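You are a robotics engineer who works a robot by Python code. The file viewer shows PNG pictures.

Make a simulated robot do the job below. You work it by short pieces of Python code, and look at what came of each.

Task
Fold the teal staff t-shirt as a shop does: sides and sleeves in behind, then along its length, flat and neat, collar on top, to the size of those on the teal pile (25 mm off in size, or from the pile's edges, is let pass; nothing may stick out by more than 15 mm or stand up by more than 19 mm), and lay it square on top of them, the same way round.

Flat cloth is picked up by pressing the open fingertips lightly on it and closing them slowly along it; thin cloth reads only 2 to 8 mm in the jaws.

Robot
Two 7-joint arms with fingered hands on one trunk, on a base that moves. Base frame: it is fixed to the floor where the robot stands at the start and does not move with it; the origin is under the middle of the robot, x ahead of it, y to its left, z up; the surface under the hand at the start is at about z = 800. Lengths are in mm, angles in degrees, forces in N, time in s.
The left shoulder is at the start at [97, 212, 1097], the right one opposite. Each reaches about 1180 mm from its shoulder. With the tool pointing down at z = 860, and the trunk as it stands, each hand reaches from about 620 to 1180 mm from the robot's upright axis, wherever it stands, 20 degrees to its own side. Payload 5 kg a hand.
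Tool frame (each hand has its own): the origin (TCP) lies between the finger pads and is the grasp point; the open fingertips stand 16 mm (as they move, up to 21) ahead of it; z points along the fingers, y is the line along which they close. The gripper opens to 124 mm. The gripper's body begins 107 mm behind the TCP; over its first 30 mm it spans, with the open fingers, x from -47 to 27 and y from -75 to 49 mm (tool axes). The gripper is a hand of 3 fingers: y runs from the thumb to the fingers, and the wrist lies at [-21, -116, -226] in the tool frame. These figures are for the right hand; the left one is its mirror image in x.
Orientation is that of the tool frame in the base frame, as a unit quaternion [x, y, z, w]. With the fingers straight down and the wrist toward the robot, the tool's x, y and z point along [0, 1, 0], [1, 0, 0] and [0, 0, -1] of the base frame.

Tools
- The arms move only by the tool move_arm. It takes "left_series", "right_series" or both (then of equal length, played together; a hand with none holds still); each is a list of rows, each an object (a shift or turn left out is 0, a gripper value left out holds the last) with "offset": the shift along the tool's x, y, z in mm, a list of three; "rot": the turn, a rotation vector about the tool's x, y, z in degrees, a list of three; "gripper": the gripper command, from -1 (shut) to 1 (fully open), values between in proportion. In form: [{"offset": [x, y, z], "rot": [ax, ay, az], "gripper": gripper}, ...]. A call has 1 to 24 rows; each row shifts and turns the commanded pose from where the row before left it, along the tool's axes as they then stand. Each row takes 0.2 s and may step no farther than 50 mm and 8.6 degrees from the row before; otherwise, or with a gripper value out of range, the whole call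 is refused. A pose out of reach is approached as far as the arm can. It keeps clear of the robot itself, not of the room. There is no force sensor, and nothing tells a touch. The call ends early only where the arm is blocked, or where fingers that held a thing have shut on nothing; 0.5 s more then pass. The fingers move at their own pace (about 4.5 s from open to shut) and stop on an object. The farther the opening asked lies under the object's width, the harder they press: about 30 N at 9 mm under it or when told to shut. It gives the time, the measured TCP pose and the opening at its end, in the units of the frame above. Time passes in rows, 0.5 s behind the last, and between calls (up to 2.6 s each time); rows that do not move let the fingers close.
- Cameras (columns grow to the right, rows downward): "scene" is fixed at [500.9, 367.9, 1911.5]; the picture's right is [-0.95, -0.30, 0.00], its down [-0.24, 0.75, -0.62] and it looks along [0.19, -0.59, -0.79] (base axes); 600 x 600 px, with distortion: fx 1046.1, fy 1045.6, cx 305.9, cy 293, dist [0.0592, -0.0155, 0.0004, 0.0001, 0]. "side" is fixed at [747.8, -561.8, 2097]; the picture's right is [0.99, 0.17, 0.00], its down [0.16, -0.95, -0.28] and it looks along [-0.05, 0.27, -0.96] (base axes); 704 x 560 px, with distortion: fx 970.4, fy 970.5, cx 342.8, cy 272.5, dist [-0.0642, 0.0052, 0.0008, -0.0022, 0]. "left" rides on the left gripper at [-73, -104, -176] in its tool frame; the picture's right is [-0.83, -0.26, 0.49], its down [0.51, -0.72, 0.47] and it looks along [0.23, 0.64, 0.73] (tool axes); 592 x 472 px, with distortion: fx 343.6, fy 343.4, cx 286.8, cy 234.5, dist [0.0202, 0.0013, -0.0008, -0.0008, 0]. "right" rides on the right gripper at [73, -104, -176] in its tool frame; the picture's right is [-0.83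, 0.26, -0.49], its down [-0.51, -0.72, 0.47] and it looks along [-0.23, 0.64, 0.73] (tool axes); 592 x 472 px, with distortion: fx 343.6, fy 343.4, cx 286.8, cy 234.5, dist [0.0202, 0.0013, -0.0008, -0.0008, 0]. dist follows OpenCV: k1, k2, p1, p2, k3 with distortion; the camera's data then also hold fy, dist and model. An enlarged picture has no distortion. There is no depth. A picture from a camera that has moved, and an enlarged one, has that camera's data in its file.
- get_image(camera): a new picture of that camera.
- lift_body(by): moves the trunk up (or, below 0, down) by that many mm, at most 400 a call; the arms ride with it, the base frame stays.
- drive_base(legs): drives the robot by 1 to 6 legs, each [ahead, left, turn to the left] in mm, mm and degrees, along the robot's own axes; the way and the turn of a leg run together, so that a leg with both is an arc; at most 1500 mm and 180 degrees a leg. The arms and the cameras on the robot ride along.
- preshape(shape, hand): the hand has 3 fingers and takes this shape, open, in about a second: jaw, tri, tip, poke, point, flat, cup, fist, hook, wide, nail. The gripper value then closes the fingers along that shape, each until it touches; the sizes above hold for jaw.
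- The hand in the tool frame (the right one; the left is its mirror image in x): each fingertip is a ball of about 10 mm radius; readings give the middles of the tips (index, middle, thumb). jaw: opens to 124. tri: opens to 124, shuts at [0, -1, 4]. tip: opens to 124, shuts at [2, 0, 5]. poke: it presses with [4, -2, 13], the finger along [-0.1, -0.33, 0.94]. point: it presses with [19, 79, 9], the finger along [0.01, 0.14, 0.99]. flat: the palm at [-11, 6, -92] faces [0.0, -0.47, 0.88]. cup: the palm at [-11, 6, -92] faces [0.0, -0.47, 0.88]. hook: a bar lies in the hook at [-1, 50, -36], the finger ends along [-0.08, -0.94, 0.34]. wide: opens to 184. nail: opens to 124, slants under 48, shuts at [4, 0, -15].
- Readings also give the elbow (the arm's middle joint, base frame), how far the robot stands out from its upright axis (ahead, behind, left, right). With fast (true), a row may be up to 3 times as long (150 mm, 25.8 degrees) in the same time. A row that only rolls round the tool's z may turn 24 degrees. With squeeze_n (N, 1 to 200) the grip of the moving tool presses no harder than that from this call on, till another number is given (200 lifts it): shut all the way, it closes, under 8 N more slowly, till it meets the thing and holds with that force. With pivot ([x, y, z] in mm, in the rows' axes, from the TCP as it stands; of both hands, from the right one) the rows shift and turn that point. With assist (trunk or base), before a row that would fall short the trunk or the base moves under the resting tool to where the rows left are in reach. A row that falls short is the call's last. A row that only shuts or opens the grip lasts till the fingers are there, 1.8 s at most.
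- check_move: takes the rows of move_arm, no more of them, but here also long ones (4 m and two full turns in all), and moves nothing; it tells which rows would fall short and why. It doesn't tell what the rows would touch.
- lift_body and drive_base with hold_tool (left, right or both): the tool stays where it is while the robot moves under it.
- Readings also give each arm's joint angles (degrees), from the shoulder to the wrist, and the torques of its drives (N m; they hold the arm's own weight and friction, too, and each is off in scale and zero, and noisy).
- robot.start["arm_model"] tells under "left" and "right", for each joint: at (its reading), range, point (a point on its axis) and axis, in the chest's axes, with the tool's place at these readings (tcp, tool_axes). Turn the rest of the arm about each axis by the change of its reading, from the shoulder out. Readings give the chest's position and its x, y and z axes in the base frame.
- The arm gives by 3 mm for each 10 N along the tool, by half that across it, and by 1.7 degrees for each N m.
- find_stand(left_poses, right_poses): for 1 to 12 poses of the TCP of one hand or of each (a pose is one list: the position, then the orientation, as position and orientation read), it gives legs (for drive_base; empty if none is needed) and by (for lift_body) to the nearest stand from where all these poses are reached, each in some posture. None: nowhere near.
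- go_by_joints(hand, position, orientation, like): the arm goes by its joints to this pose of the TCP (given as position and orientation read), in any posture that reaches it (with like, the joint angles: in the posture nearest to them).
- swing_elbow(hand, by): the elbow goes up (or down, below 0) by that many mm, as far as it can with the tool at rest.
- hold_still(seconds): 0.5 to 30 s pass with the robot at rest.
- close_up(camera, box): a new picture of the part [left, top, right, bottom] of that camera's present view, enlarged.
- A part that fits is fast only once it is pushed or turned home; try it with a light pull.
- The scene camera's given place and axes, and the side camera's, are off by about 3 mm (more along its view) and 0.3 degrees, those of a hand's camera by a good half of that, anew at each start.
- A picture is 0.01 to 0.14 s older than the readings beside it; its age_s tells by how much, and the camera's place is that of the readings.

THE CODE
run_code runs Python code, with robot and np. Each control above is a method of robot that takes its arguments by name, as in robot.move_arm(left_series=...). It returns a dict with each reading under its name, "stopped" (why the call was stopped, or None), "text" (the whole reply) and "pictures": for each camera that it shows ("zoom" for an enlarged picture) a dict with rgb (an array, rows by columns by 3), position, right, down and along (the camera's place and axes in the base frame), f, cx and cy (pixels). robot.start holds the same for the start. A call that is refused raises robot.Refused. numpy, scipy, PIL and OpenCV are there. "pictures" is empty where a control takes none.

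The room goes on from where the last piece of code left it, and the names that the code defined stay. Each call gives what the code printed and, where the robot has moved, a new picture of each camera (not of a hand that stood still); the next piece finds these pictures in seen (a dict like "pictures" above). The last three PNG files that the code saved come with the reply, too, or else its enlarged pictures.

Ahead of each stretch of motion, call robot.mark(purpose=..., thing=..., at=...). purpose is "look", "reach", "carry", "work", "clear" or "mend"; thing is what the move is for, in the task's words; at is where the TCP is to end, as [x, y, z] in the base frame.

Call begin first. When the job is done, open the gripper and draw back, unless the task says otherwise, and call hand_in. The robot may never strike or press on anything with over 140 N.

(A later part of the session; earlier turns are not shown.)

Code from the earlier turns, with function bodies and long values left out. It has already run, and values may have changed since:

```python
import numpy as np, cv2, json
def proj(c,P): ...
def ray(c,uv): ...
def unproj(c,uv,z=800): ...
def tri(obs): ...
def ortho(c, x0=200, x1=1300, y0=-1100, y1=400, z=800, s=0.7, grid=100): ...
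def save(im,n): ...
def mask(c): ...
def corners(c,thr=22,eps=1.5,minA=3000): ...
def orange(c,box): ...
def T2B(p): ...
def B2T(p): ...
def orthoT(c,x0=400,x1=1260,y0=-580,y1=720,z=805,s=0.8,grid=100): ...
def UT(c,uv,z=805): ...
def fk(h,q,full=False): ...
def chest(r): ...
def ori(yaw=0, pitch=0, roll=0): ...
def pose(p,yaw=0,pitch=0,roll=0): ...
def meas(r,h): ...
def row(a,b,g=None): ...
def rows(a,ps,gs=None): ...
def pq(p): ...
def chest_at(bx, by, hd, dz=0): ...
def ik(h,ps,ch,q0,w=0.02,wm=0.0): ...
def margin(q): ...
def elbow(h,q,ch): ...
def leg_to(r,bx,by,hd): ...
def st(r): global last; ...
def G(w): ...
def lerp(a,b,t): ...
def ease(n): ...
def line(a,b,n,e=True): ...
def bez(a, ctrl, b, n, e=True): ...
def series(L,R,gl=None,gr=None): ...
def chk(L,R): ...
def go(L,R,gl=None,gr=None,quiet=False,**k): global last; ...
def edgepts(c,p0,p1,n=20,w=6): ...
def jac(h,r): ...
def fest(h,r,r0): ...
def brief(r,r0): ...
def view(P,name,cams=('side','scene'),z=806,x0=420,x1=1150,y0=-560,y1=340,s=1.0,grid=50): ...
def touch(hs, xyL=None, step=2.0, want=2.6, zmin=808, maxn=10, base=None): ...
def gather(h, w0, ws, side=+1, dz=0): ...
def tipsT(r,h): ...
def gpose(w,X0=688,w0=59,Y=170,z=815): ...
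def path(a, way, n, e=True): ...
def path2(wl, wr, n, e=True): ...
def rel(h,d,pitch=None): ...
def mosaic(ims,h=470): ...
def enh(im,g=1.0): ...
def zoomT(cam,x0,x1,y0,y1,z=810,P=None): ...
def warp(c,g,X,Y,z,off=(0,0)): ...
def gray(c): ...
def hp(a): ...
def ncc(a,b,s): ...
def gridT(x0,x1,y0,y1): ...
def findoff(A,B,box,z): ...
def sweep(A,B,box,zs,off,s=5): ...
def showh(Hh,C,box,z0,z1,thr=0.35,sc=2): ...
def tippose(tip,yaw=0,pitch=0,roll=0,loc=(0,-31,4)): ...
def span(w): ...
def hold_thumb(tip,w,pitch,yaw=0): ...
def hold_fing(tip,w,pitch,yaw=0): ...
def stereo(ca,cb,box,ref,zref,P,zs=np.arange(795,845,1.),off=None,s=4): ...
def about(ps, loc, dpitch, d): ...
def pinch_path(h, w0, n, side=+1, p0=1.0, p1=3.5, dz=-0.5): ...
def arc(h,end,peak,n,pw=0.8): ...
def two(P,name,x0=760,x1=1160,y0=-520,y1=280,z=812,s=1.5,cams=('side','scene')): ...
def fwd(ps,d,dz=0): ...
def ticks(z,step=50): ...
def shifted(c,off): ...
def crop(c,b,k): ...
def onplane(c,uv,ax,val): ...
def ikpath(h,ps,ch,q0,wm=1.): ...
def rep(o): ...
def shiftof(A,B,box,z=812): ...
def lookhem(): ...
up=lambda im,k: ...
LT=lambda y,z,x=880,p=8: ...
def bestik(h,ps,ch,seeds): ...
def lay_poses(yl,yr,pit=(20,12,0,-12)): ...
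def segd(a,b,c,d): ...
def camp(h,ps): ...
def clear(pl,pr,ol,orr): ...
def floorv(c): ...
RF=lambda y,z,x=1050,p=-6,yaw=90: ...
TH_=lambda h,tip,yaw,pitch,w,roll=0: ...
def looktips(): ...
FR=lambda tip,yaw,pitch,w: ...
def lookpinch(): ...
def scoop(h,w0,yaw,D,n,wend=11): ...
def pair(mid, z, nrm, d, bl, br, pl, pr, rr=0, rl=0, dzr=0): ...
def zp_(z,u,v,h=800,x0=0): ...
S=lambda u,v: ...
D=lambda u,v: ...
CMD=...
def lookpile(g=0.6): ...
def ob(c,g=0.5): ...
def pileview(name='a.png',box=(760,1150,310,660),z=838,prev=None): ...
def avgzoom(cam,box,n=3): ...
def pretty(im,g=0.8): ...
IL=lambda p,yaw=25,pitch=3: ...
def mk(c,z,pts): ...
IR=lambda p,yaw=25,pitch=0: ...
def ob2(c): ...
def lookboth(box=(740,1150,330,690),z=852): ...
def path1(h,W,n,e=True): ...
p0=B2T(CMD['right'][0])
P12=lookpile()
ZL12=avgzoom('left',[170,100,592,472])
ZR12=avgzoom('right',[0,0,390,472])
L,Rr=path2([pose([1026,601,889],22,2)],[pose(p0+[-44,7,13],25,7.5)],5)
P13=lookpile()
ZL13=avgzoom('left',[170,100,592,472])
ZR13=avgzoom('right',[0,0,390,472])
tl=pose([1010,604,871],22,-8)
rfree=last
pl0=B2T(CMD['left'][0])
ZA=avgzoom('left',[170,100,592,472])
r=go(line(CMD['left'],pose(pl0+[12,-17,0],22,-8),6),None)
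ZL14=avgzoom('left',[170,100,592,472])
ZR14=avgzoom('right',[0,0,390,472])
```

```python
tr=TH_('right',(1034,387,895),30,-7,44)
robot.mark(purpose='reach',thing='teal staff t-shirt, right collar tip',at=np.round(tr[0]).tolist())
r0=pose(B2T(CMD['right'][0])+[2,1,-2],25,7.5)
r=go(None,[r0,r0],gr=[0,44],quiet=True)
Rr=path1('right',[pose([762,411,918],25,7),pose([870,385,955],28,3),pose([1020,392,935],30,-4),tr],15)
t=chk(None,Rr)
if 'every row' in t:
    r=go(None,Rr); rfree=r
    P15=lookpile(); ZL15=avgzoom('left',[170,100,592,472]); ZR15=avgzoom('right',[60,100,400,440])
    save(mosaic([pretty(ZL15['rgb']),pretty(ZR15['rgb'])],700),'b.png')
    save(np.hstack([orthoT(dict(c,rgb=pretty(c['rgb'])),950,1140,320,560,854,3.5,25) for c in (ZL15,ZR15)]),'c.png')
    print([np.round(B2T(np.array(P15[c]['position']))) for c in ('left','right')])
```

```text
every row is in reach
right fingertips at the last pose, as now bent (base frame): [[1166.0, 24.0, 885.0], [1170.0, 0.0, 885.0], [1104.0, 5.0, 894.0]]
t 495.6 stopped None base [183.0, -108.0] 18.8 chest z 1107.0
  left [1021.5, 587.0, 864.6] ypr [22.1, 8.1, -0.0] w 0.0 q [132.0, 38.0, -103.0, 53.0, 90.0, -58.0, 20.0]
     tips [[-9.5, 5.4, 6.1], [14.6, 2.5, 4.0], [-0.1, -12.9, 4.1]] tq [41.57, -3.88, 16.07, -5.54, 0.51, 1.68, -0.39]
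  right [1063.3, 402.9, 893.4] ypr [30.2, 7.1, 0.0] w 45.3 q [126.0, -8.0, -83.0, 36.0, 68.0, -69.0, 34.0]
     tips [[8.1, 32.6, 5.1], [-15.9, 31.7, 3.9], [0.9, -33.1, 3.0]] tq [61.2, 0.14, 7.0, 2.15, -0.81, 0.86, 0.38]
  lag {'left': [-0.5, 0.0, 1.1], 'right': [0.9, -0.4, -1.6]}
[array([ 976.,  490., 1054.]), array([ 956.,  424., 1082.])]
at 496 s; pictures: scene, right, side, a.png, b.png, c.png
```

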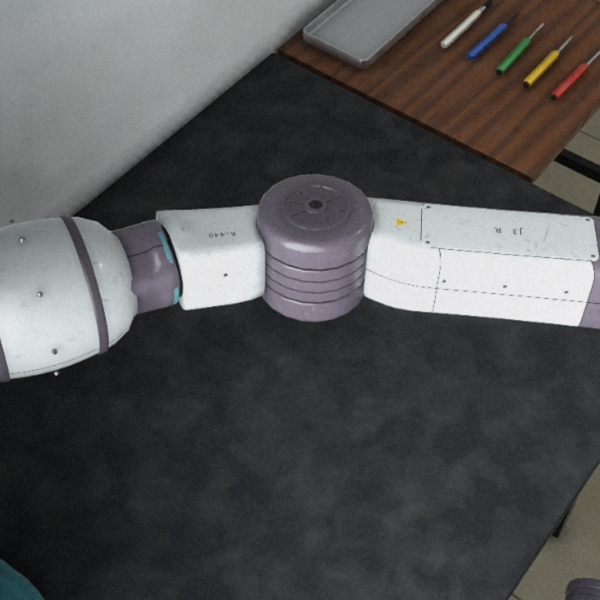

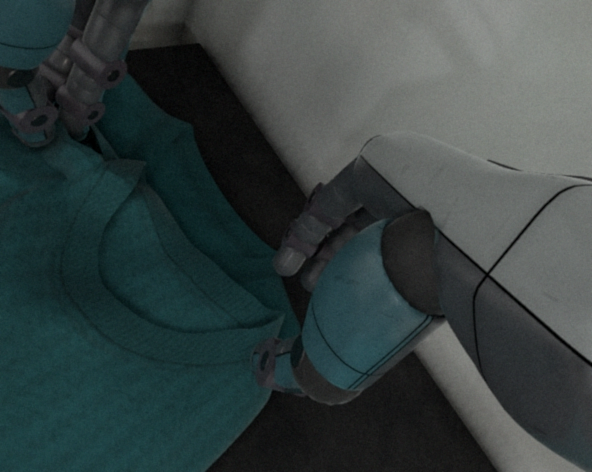

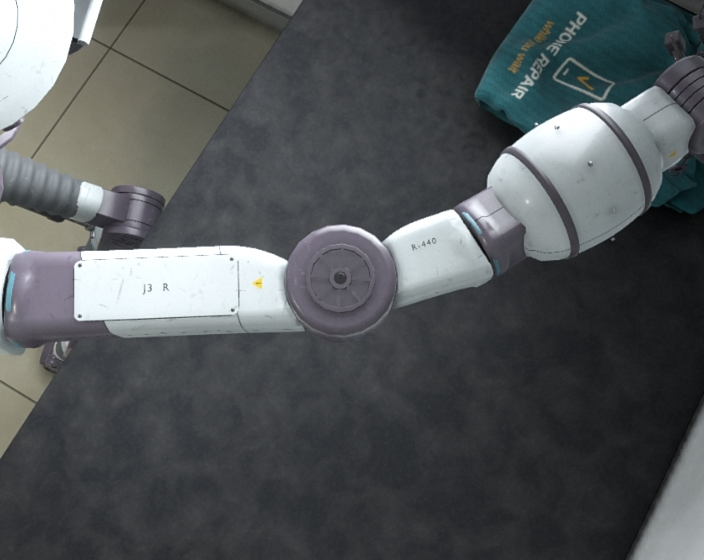

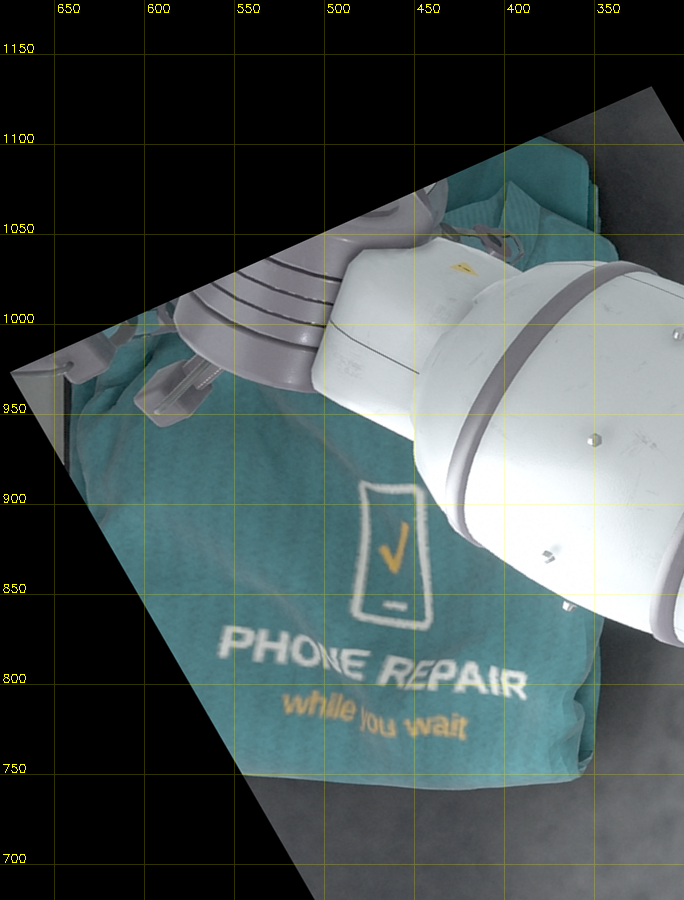

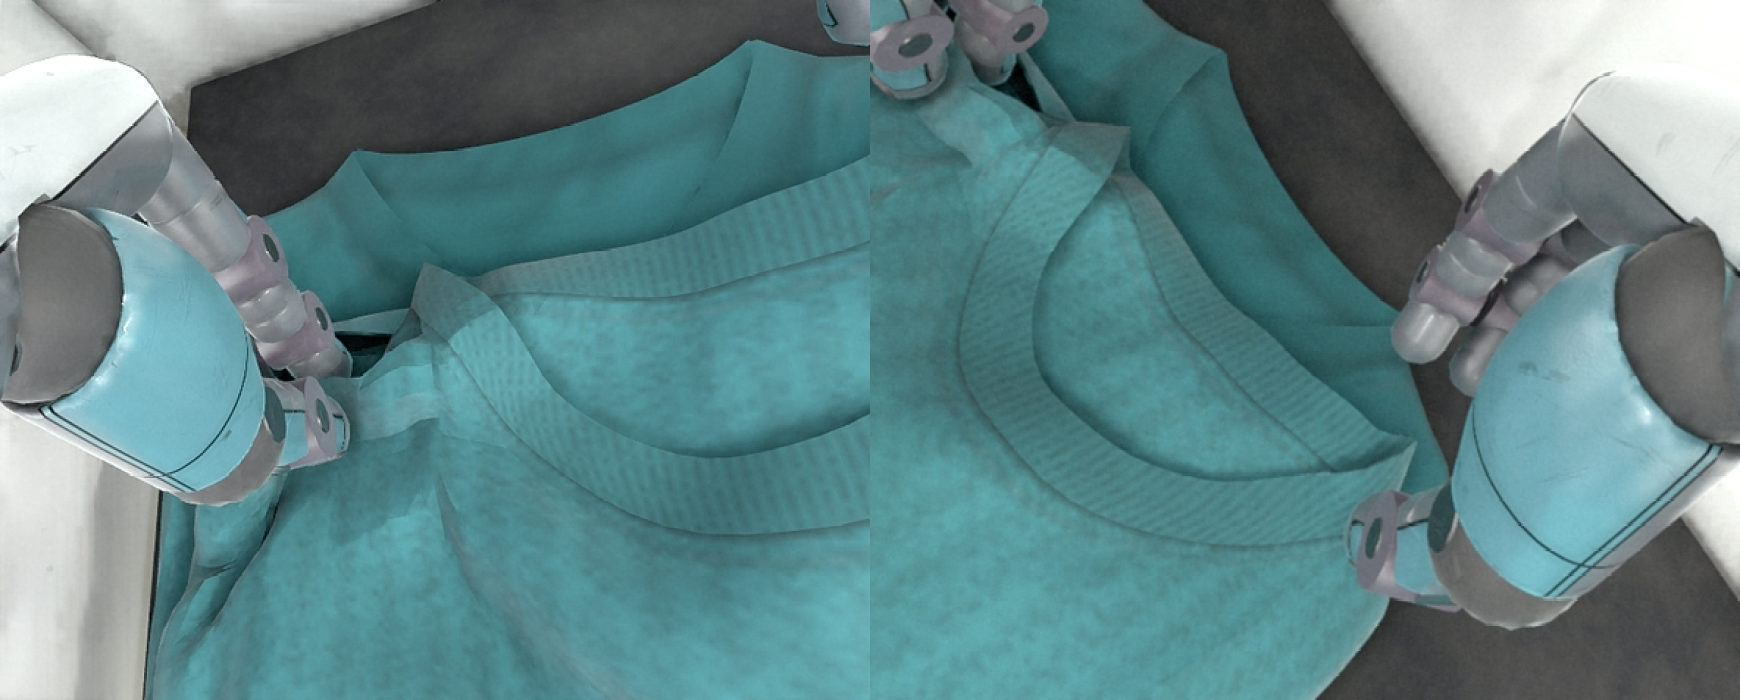

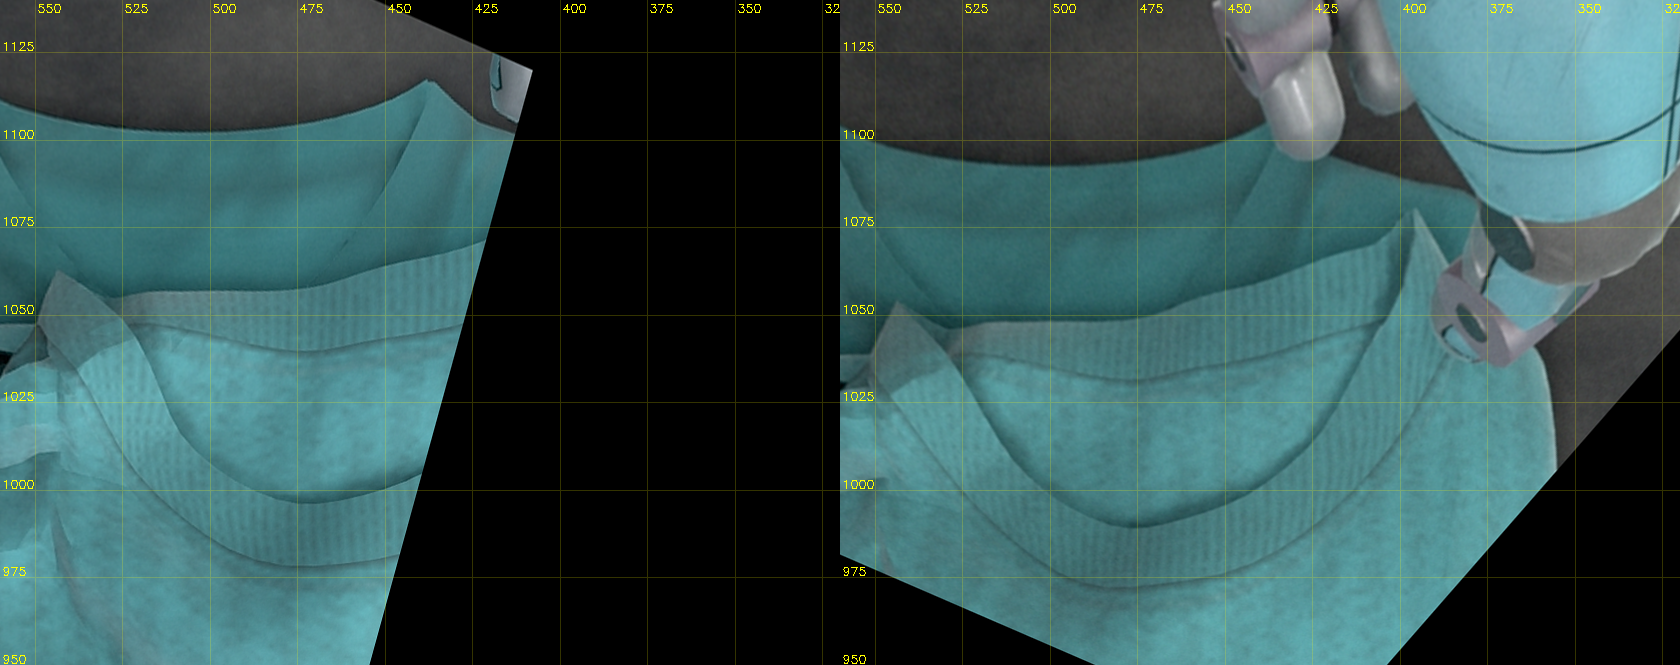

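```python
tr=TH_('right',(1033,386,863),30,-7,44)
r=go(None,line(CMD['right'],tr,5),quiet=True)
print(round(meas(r,'right')[0][2]-CMD['right'][0][2],1),tipsT(last,'right'),np.round(fest('right',last,rfree),1))
Z1=avgzoom('right',[130,180,390,440])
Rr=line(CMD['right'],fwd(CMD['right'],2,0.0),10,False)
r=go(None,Rr+[Rr[-1]]*3,gr=0)
print(tipsT(last,'right'))
Z2=avgzoom('right',[130,180,390,440]); Z3=avgzoom('left',[430,100,592,262])
save(mosaic([pretty(Z1['rgb']),pretty(Z2['rgb'])],700),'a.png'); save(pretty(Z3['rgb']),'b.png')
```

```text
-1.1 [[1085.1  425.   852.9]
 [1096.5  403.8  854.2]
 [1032.5  386.1  862.9]] [ 0.5 -0.2  1.7]
t 502.1 stopped None base [183.0, -108.0] 18.8 chest z 1105.9
  left [1021.5, 587.0, 865.0] ypr [22.1, 8.1, -0.0] w 0.0 q [132.0, 38.0, -103.0, 53.0, 90.0, -58.0, 21.0]
     tips [[-9.5, 5.4, 6.1], [14.6, 2.5, 4.0], [-0.1, -12.9, 4.1]] tq [44.26, -2.72, 15.62, -5.27, 0.59, 1.4, -0.33]
  right [1063.3, 402.7, 861.6] ypr [30.1, 7.0, -0.0] w 0.0 q [124.0, -7.0, -85.0, 36.0, 68.0, -67.0, 35.0]
     tips [[10.4, 6.0, 6.6], [-17.1, 3.5, 3.8], [0.2, -8.4, 4.2]] tq [59.96, -0.36, 5.7, 2.99, -1.0, 0.79, 0.34]
  lag {'left': [-0.5, 0.0, 1.5], 'right': [0.2, -0.6, -1.4]}
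[[1062.6  414.3  854.3]
 [1074.5  389.5  857.4]
 [1055.6  398.5  858.5]]
at 502 s; pictures: scene, right, side, a.png, b.png
```

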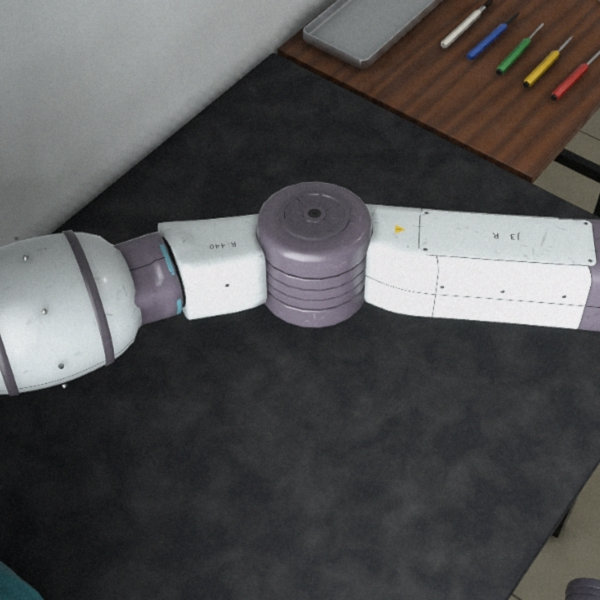

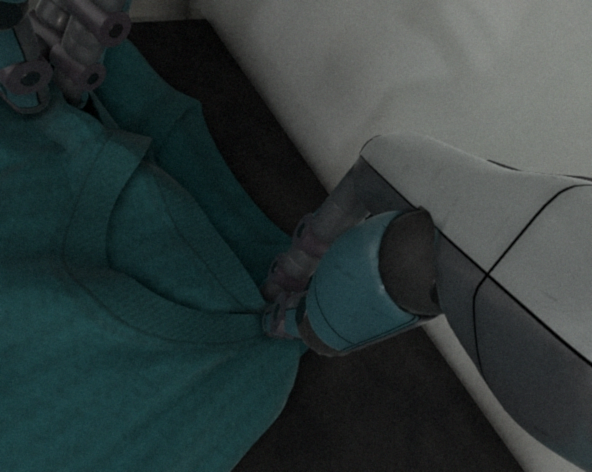

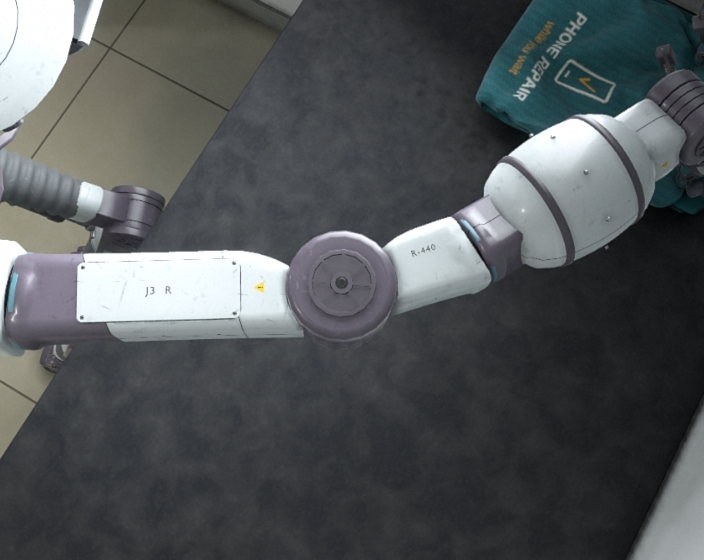

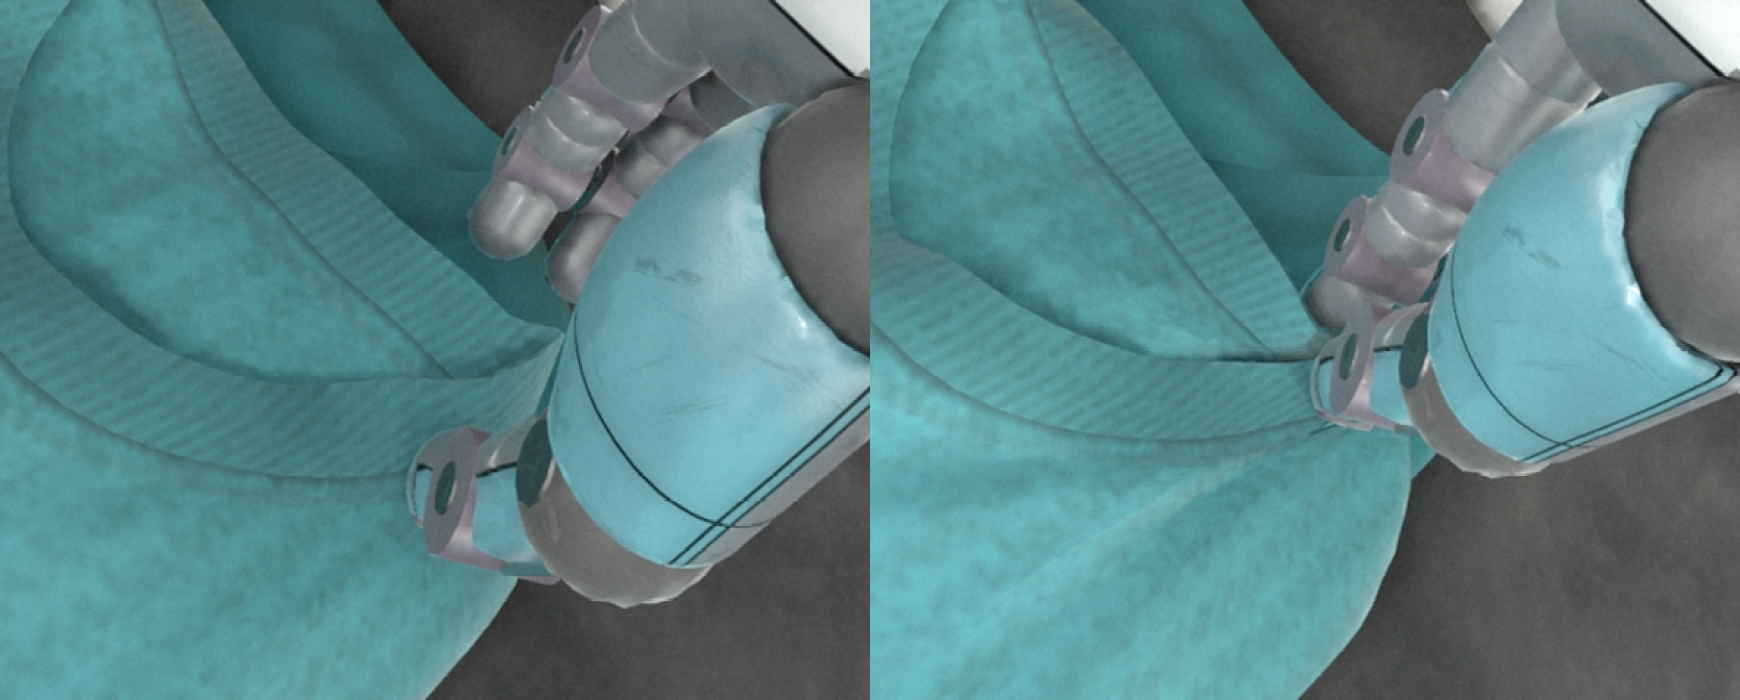

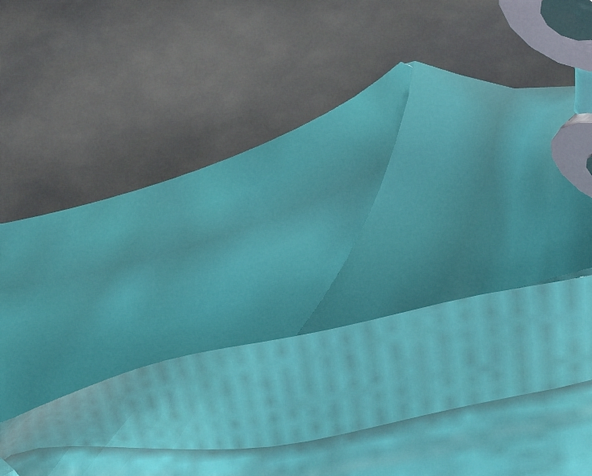

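```python
tr=pose([1099,427,884],37,3)
robot.mark(purpose='work',thing='teal staff t-shirt, draw the collar to the pile\'s collar',at=np.round(tr[0]).tolist())
Rr=path1('right',[pose([1070,409,884],32,-4),tr],9)
L=[rel('left',(0,0,-1))]*9
t=chk(L,Rr)
if 'every row' in t:
    r=go(L,Rr)
    P16=lookpile(); ZL16=avgzoom('left',[170,100,592,472]); ZR16=avgzoom('right',[0,40,400,440])
    save(mosaic([pretty(ZL16['rgb']),pretty(ZR16['rgb'])],700),'b.png')
    save(np.hstack([orthoT(dict(c,rgb=pretty(c['rgb'])),730,1150,290,700,850,2,25) for c in (ZL16,P16['zoom'])]),'c.png')
```

```text
every row is in reach
left fingertips at the last pose, as now bent (base frame): [[1166.0, 188.0, 856.0], [1163.0, 213.0, 858.0], [1148.0, 197.0, 860.0]]
right fingertips at the last pose, as now bent (base frame): [[1183.0, 32.0, 877.0], [1187.0, 6.0, 878.0], [1172.0, 18.0, 878.0]]
t 504.5 stopped None base [183.0, -108.0] 18.8 chest z 1105.9
  left [1021.4, 587.2, 864.7] ypr [22.1, 8.1, -0.0] w 0.0 q [132.0, 38.0, -103.0, 53.0, 90.0, -58.0, 21.0]
     tips [[-9.5, 5.4, 6.1], [14.6, 2.5, 4.0], [-0.1, -12.9, 4.1]] tq [42.13, -3.61, 15.28, -6.27, 0.95, 1.46, -0.46]
  right [1099.3, 426.9, 882.3] ypr [36.9, -3.0, 0.1] w 0.0 q [124.0, -7.0, -83.0, 34.0, 65.0, -56.0, 28.0]
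     tips [[10.4, 6.0, 6.6], [-17.1, 3.5, 3.8], [0.2, -8.4, 4.2]] tq [61.39, -1.09, 4.89, 2.67, -0.75, 1.19, 0.35]
  lag {'left': [-0.6, 0.2, 2.2], 'right': [0.3, -0.1, -1.7]}
at 505 s; pictures: scene, right, side, a.png, b.png, c.png
```

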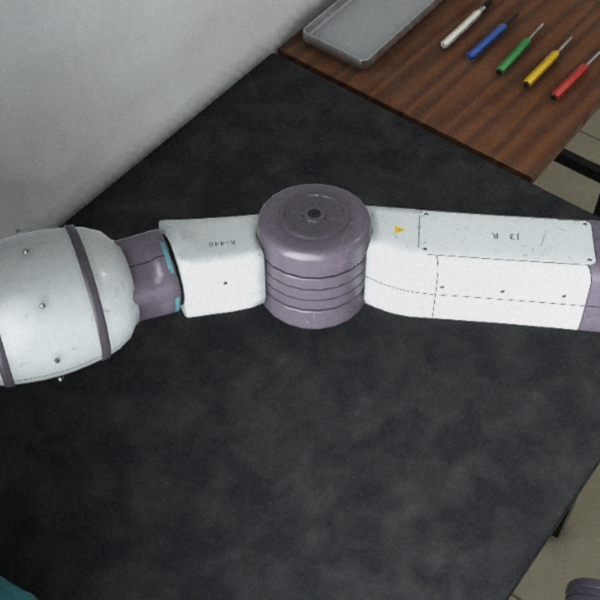

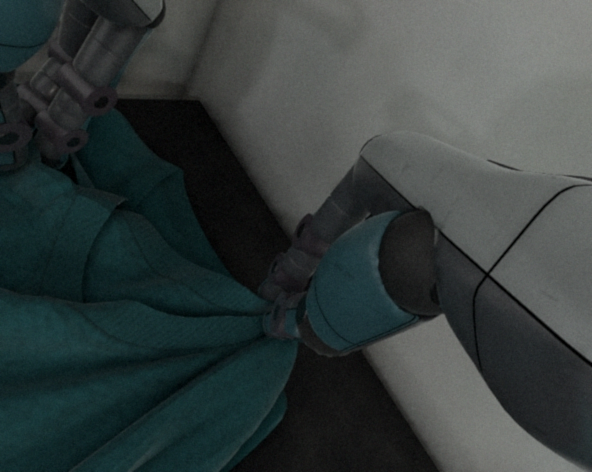

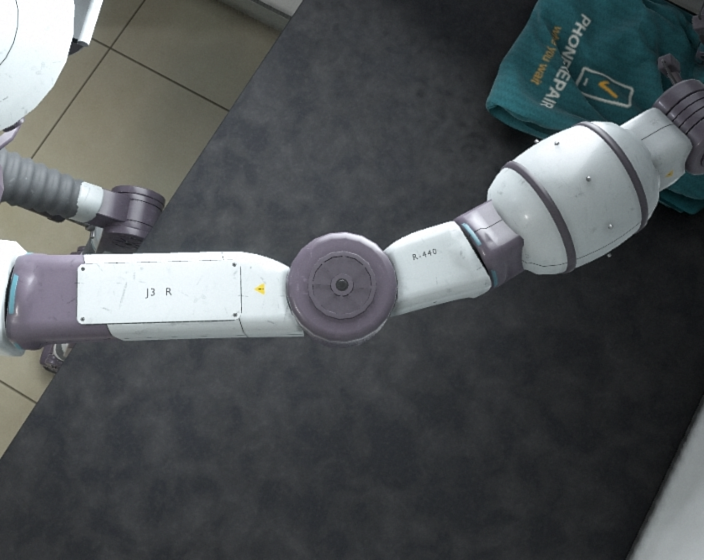

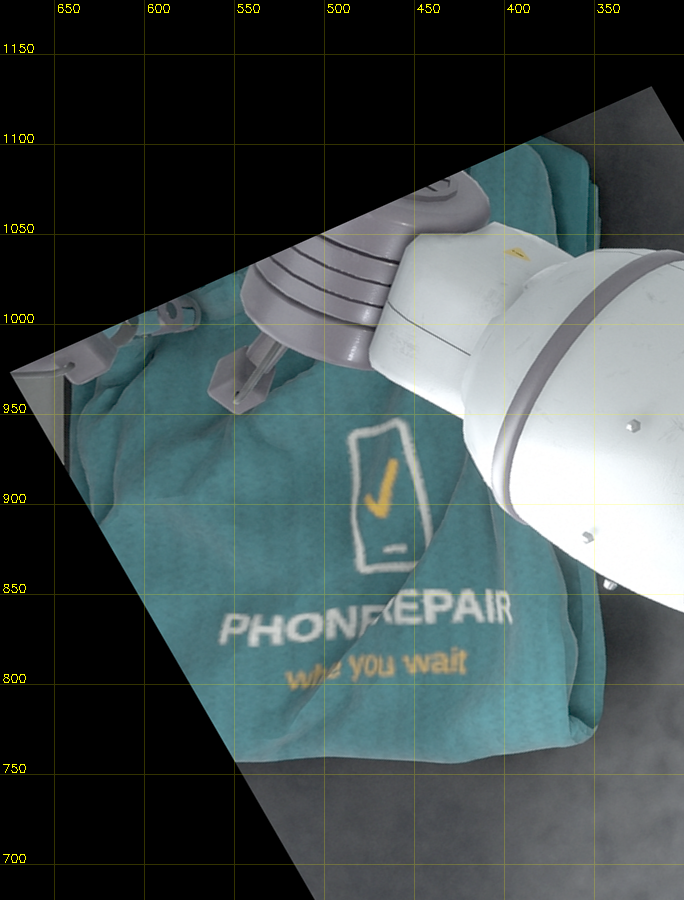

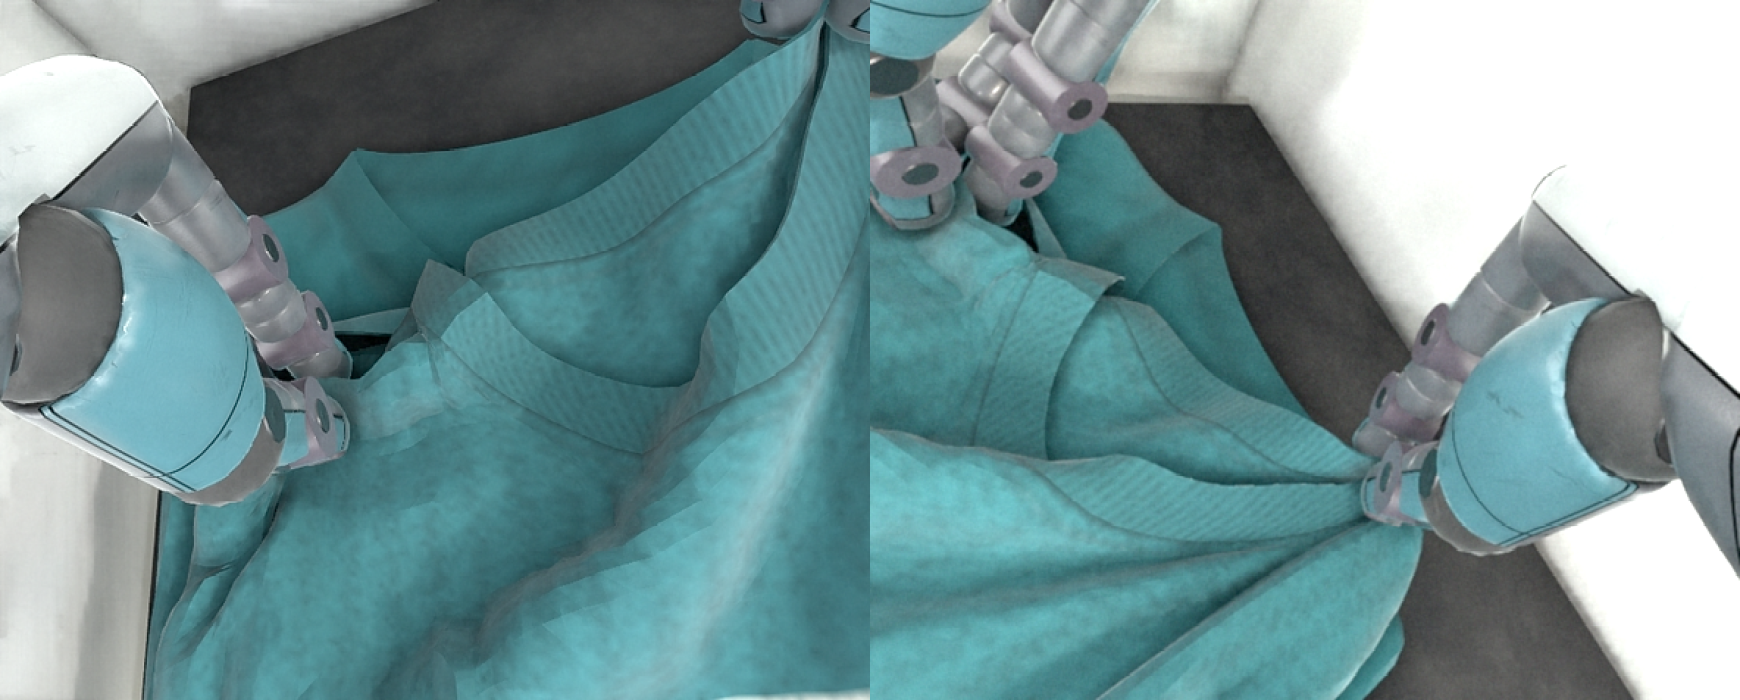

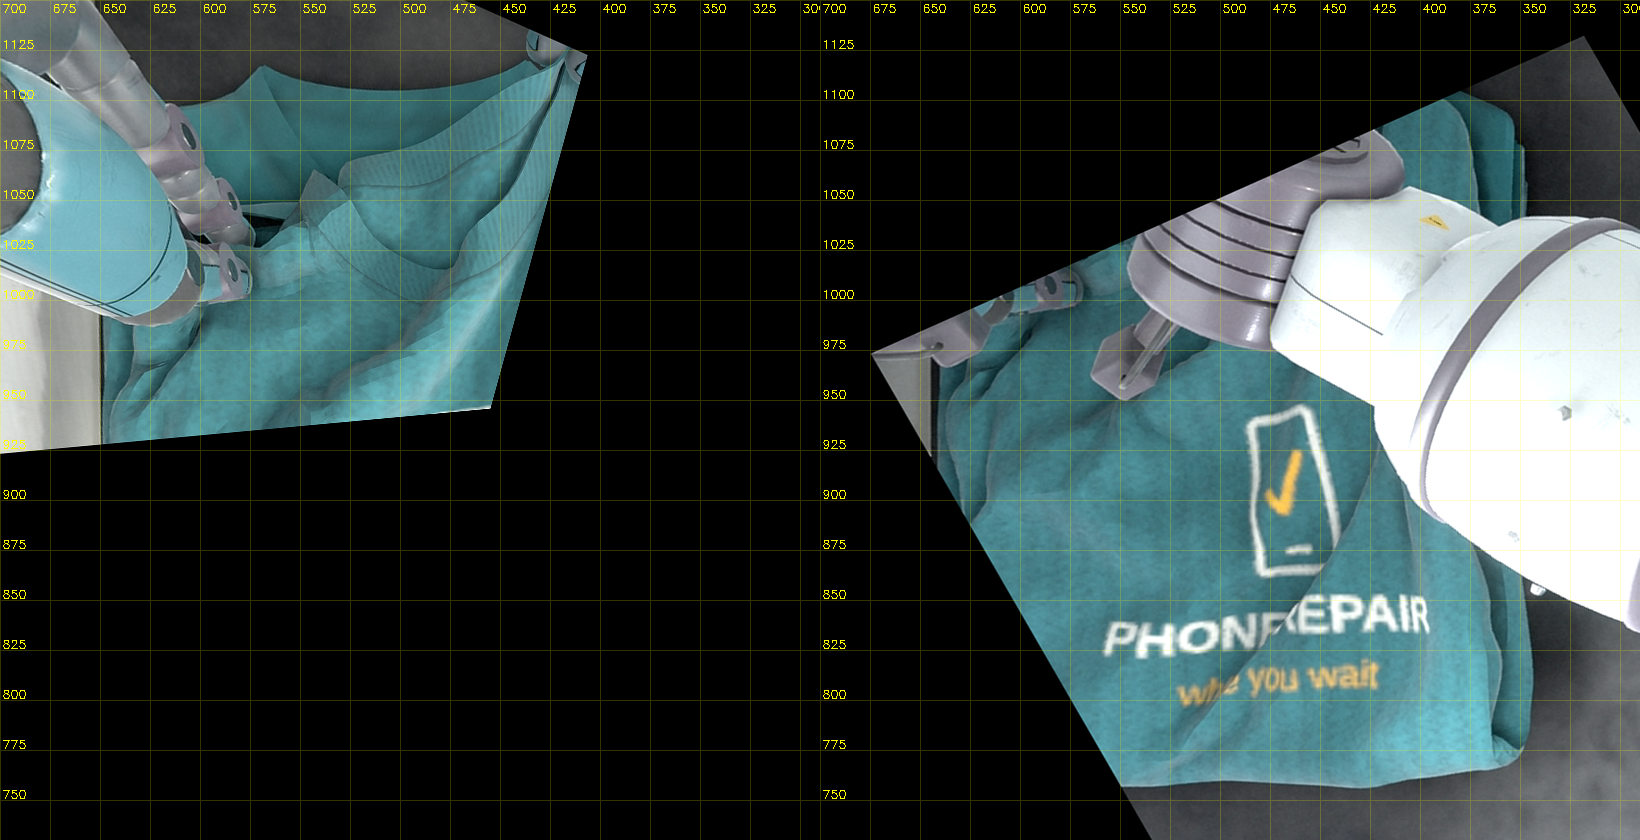

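```python
tl=pose([1076,611,886],22,1); tr=pose([1104,418,882],34,3)
robot.mark(purpose='work',thing='teal staff t-shirt, draw the left shoulder flat',at=np.round(tl[0]).tolist())
L,Rr=path2([pose([1026,591,886],22,-6),pose([1050,602,894],22,-2),tl],[pose([1099,426,886],37,3),pose([1101,422,886],36,3),tr],11)
t=chk(L,Rr)
if 'every row' in t:
    r=go(L,Rr)
    P17=lookpile(); ZL17=avgzoom('left',[170,100,592,472]); ZR17=avgzoom('right',[0,40,400,440])
    save(mosaic([pretty(ZL17['rgb']),pretty(ZR17['rgb'])],700),'b.png')
    save(np.hstack([orthoT(dict(c,rgb=pretty(c['rgb'])),730,1150,290,700,850,2,25) for c in (ZL17,P17['zoom'])]),'c.png')
```

```text
every row is in reach
left fingertips at the last pose, as now bent (base frame): [[1226.0, 192.0, 880.0], [1223.0, 217.0, 882.0], [1208.0, 201.0, 882.0]]
right fingertips at the last pose, as now bent (base frame): [[1185.0, 21.0, 875.0], [1188.0, -5.0, 876.0], [1173.0, 8.0, 876.0]]
t 507.5 stopped None base [183.0, -108.0] 18.8 chest z 1106.4
  left [1075.7, 610.2, 885.5] ypr [22.1, -0.9, 0.2] w 0.0 q [131.0, 34.0, -102.0, 45.0, 88.0, -50.0, 18.0]
     tips [[-9.5, 5.4, 6.1], [14.6, 2.5, 4.0], [-0.1, -12.9, 4.1]] tq [47.36, -0.6, 15.01, -7.65, 0.25, 2.05, -0.4]
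  right [1104.8, 417.4, 880.5] ypr [34.3, -3.0, 0.2] w 0.0 q [125.0, -6.0, -85.0, 36.0, 65.0, -57.0, 32.0]
     tips [[10.4, 6.0, 6.6], [-17.1, 3.5, 3.8], [0.2, -8.4, 4.2]] tq [60.93, -1.53, 6.23, 2.71, -0.82, 0.94, 0.27]
  lag {'left': [-0.3, -0.8, -0.5], 'right': [0.8, -0.6, -1.5]}
at 508 s; pictures: scene, right, left, side, a.png, b.png, c.png
```

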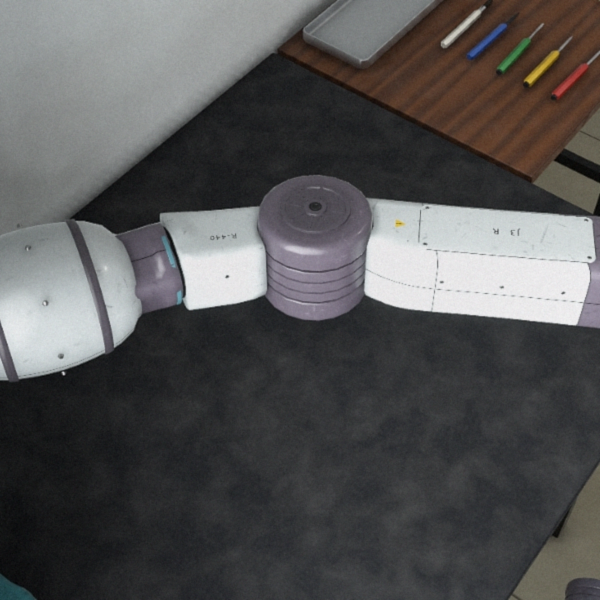

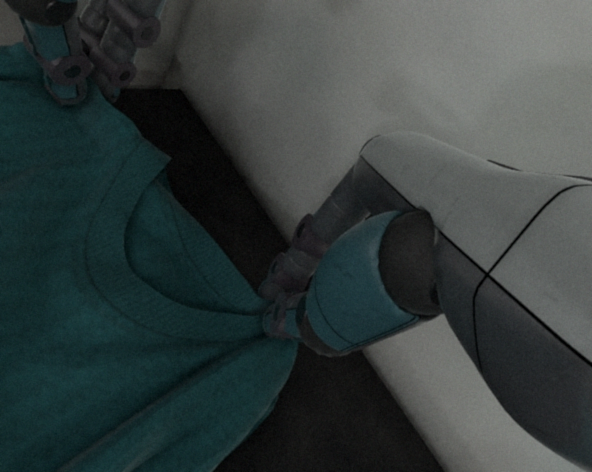

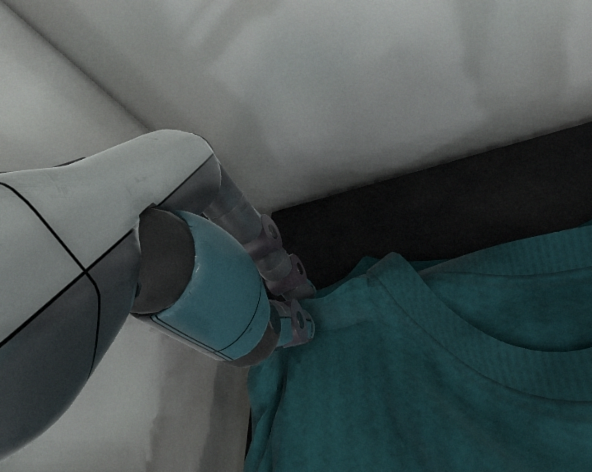

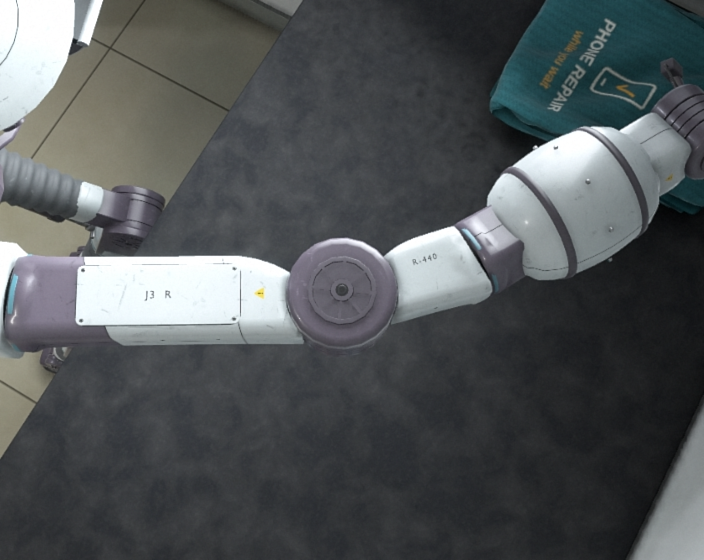

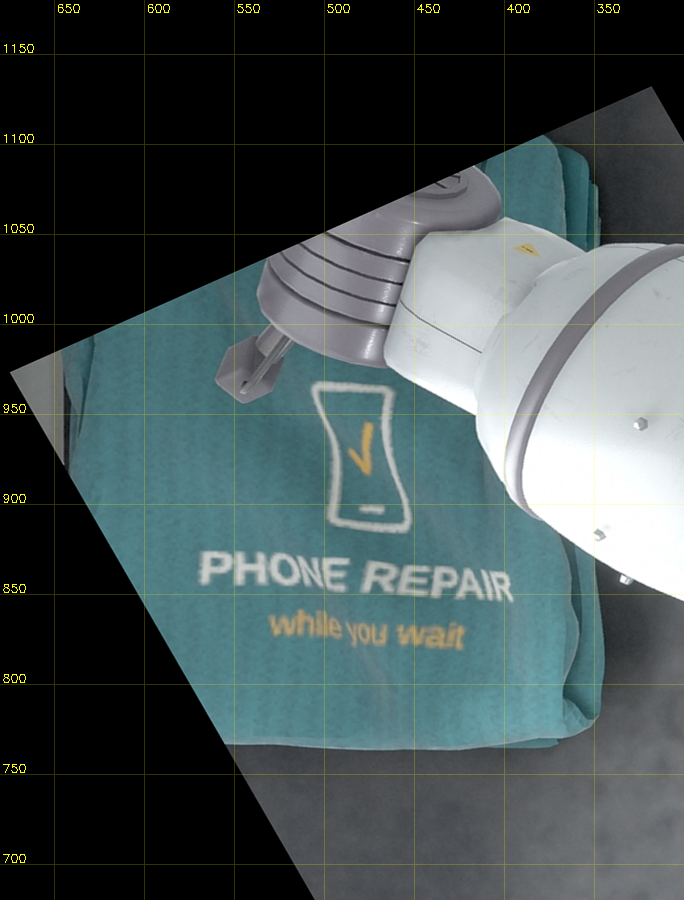

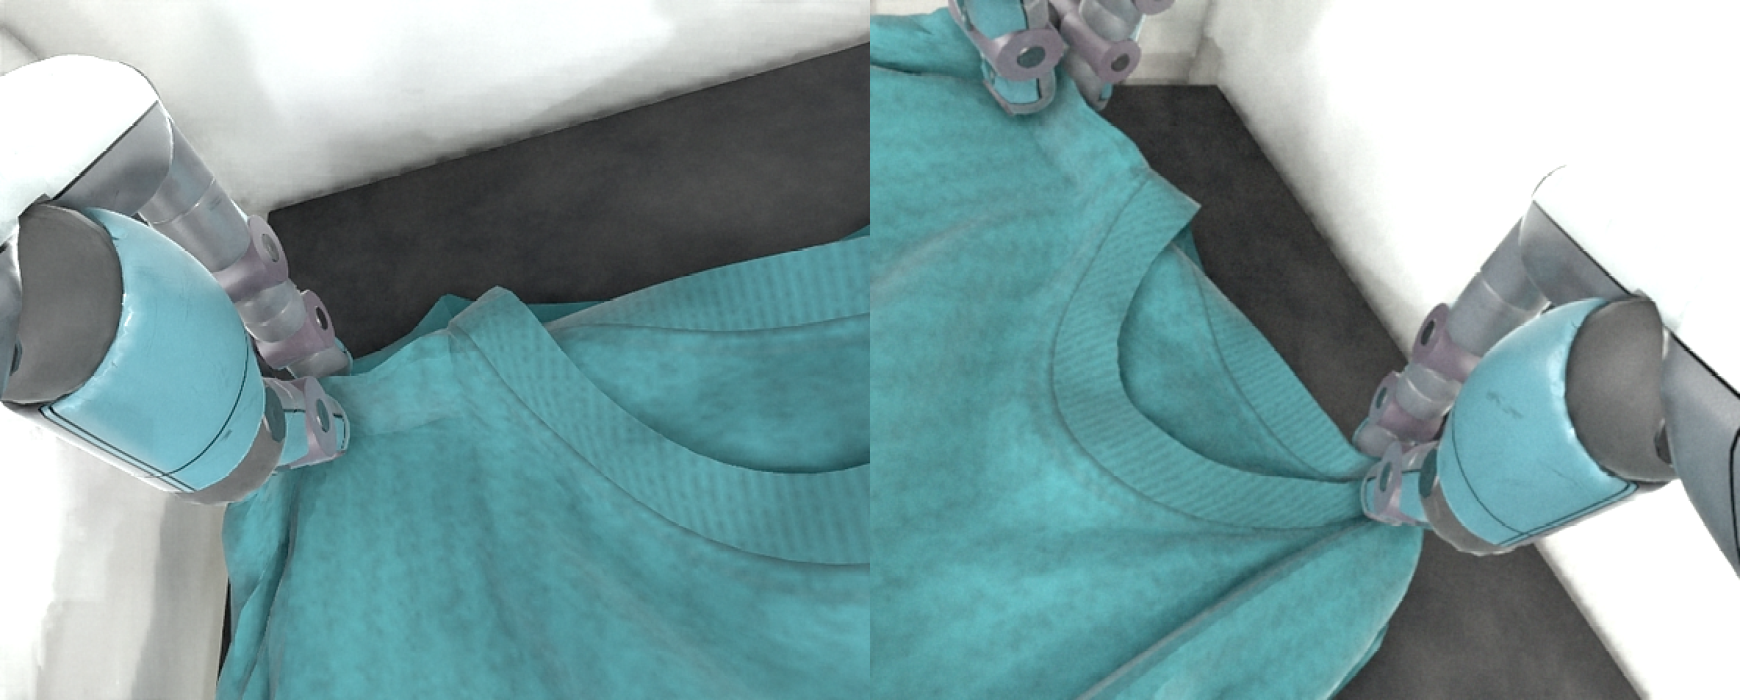

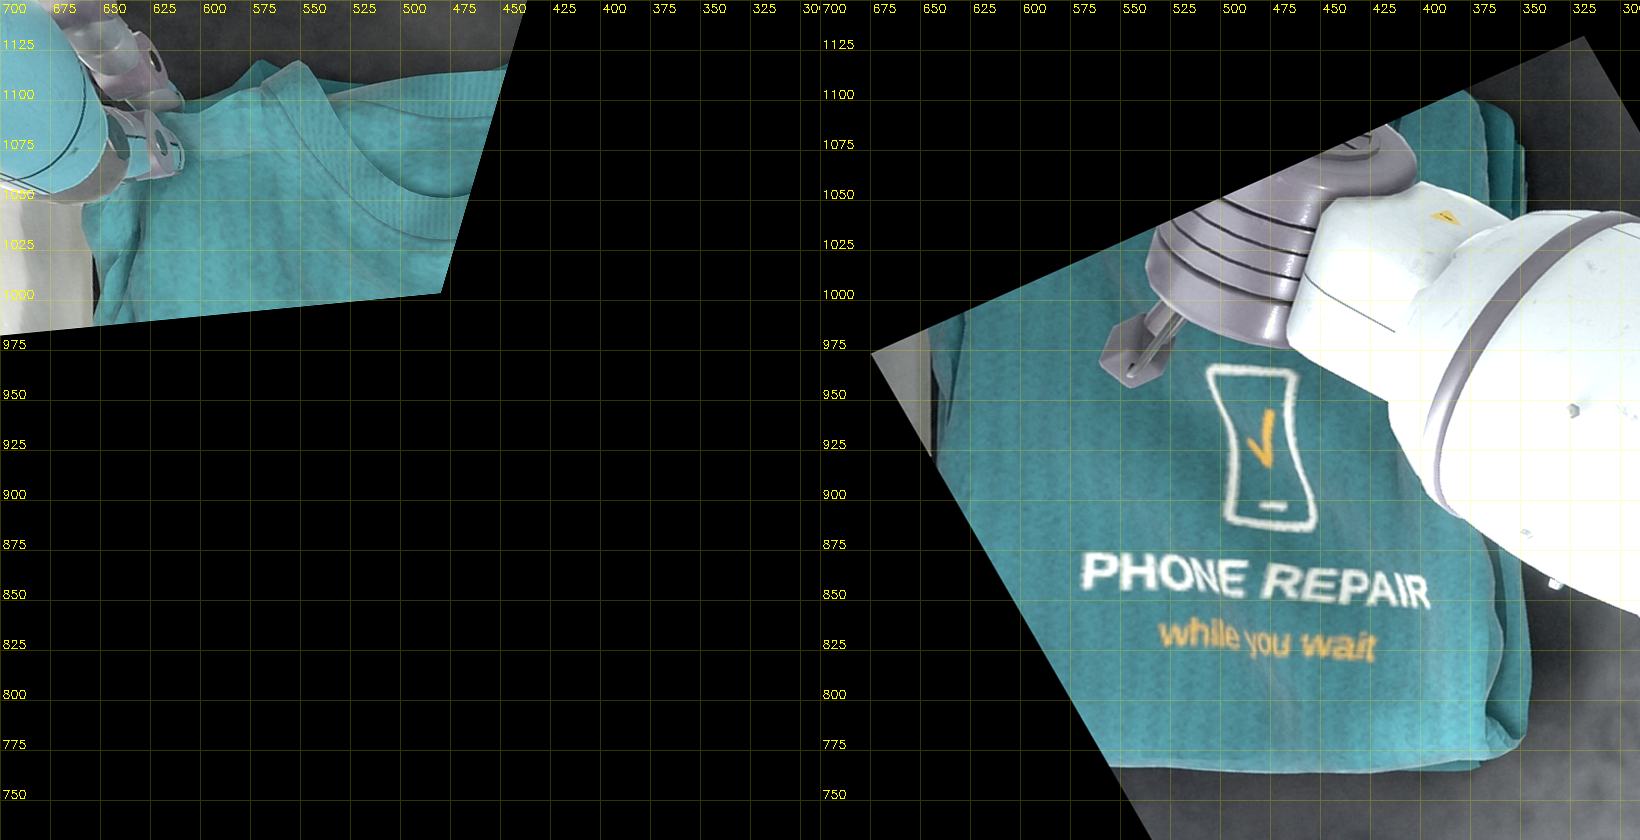

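```python
tl=pose([1079,610,869],22,0); tr=pose([1107,415,866],34,3)
robot.mark(purpose='carry',thing='teal staff t-shirt, lay the shoulders on the pile',at=np.round(tl[0]).tolist())
L,Rr=path2([tl],[tr],5)
r=go(L,Rr,quiet=True)
l1=fwd(tl,20,1); r1=fwd(tr,9,2)
robot.mark(purpose='clear',thing='teal staff t-shirt',at=np.round(pose([900,590,985])[0]).tolist())
L=line(tl,l1,6,False); Rr=line(tr,r1,6,False)
t=chk(L,Rr)
r=go(L,Rr,gl=32,gr=28)
ZL18=avgzoom('left',[170,100,592,472]); ZR18=avgzoom('right',[0,40,400,440])
save(mosaic([pretty(ZL18['rgb']),pretty(ZR18['rgb'])],700),'b.png')
```

```text
every row is in reach
left fingertips at the last pose, as now bent (base frame): [[1248.0, 190.0, 864.0], [1245.0, 215.0, 866.0], [1230.0, 200.0, 866.0]]
right fingertips at the last pose, as now bent (base frame): [[1195.0, 20.0, 861.0], [1198.0, -6.0, 863.0], [1184.0, 6.0, 862.0]]
t 510.9 stopped None base [183.0, -108.0] 18.8 chest z 1106.4
  left [1097.0, 616.7, 869.3] ypr [22.1, 0.1, -0.1] w 34.3 q [128.0, 28.0, -99.0, 33.0, 91.0, -51.0, 10.0]
     tips [[-8.2, 26.1, 4.9], [15.4, 25.9, 5.0], [0.1, -26.4, 2.6]] tq [51.09, 0.17, 12.05, -5.02, 0.59, 1.79, -0.5]
  right [1115.2, 419.6, 866.0] ypr [34.3, -3.0, 0.2] w 30.4 q [124.0, -8.0, -84.0, 30.0, 66.0, -55.0, 29.0]
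     tips [[7.9, 24.0, 4.5], [-14.3, 24.4, 4.8], [0.2, -25.3, 3.0]] tq [61.17, -1.54, 5.53, 3.03, -0.75, 1.14, 0.46]
  lag {'left': [-0.5, -0.8, -0.7], 'right': [0.7, -0.4, -2.0]}
at 511 s; pictures: scene, right, left, side, b.png
```

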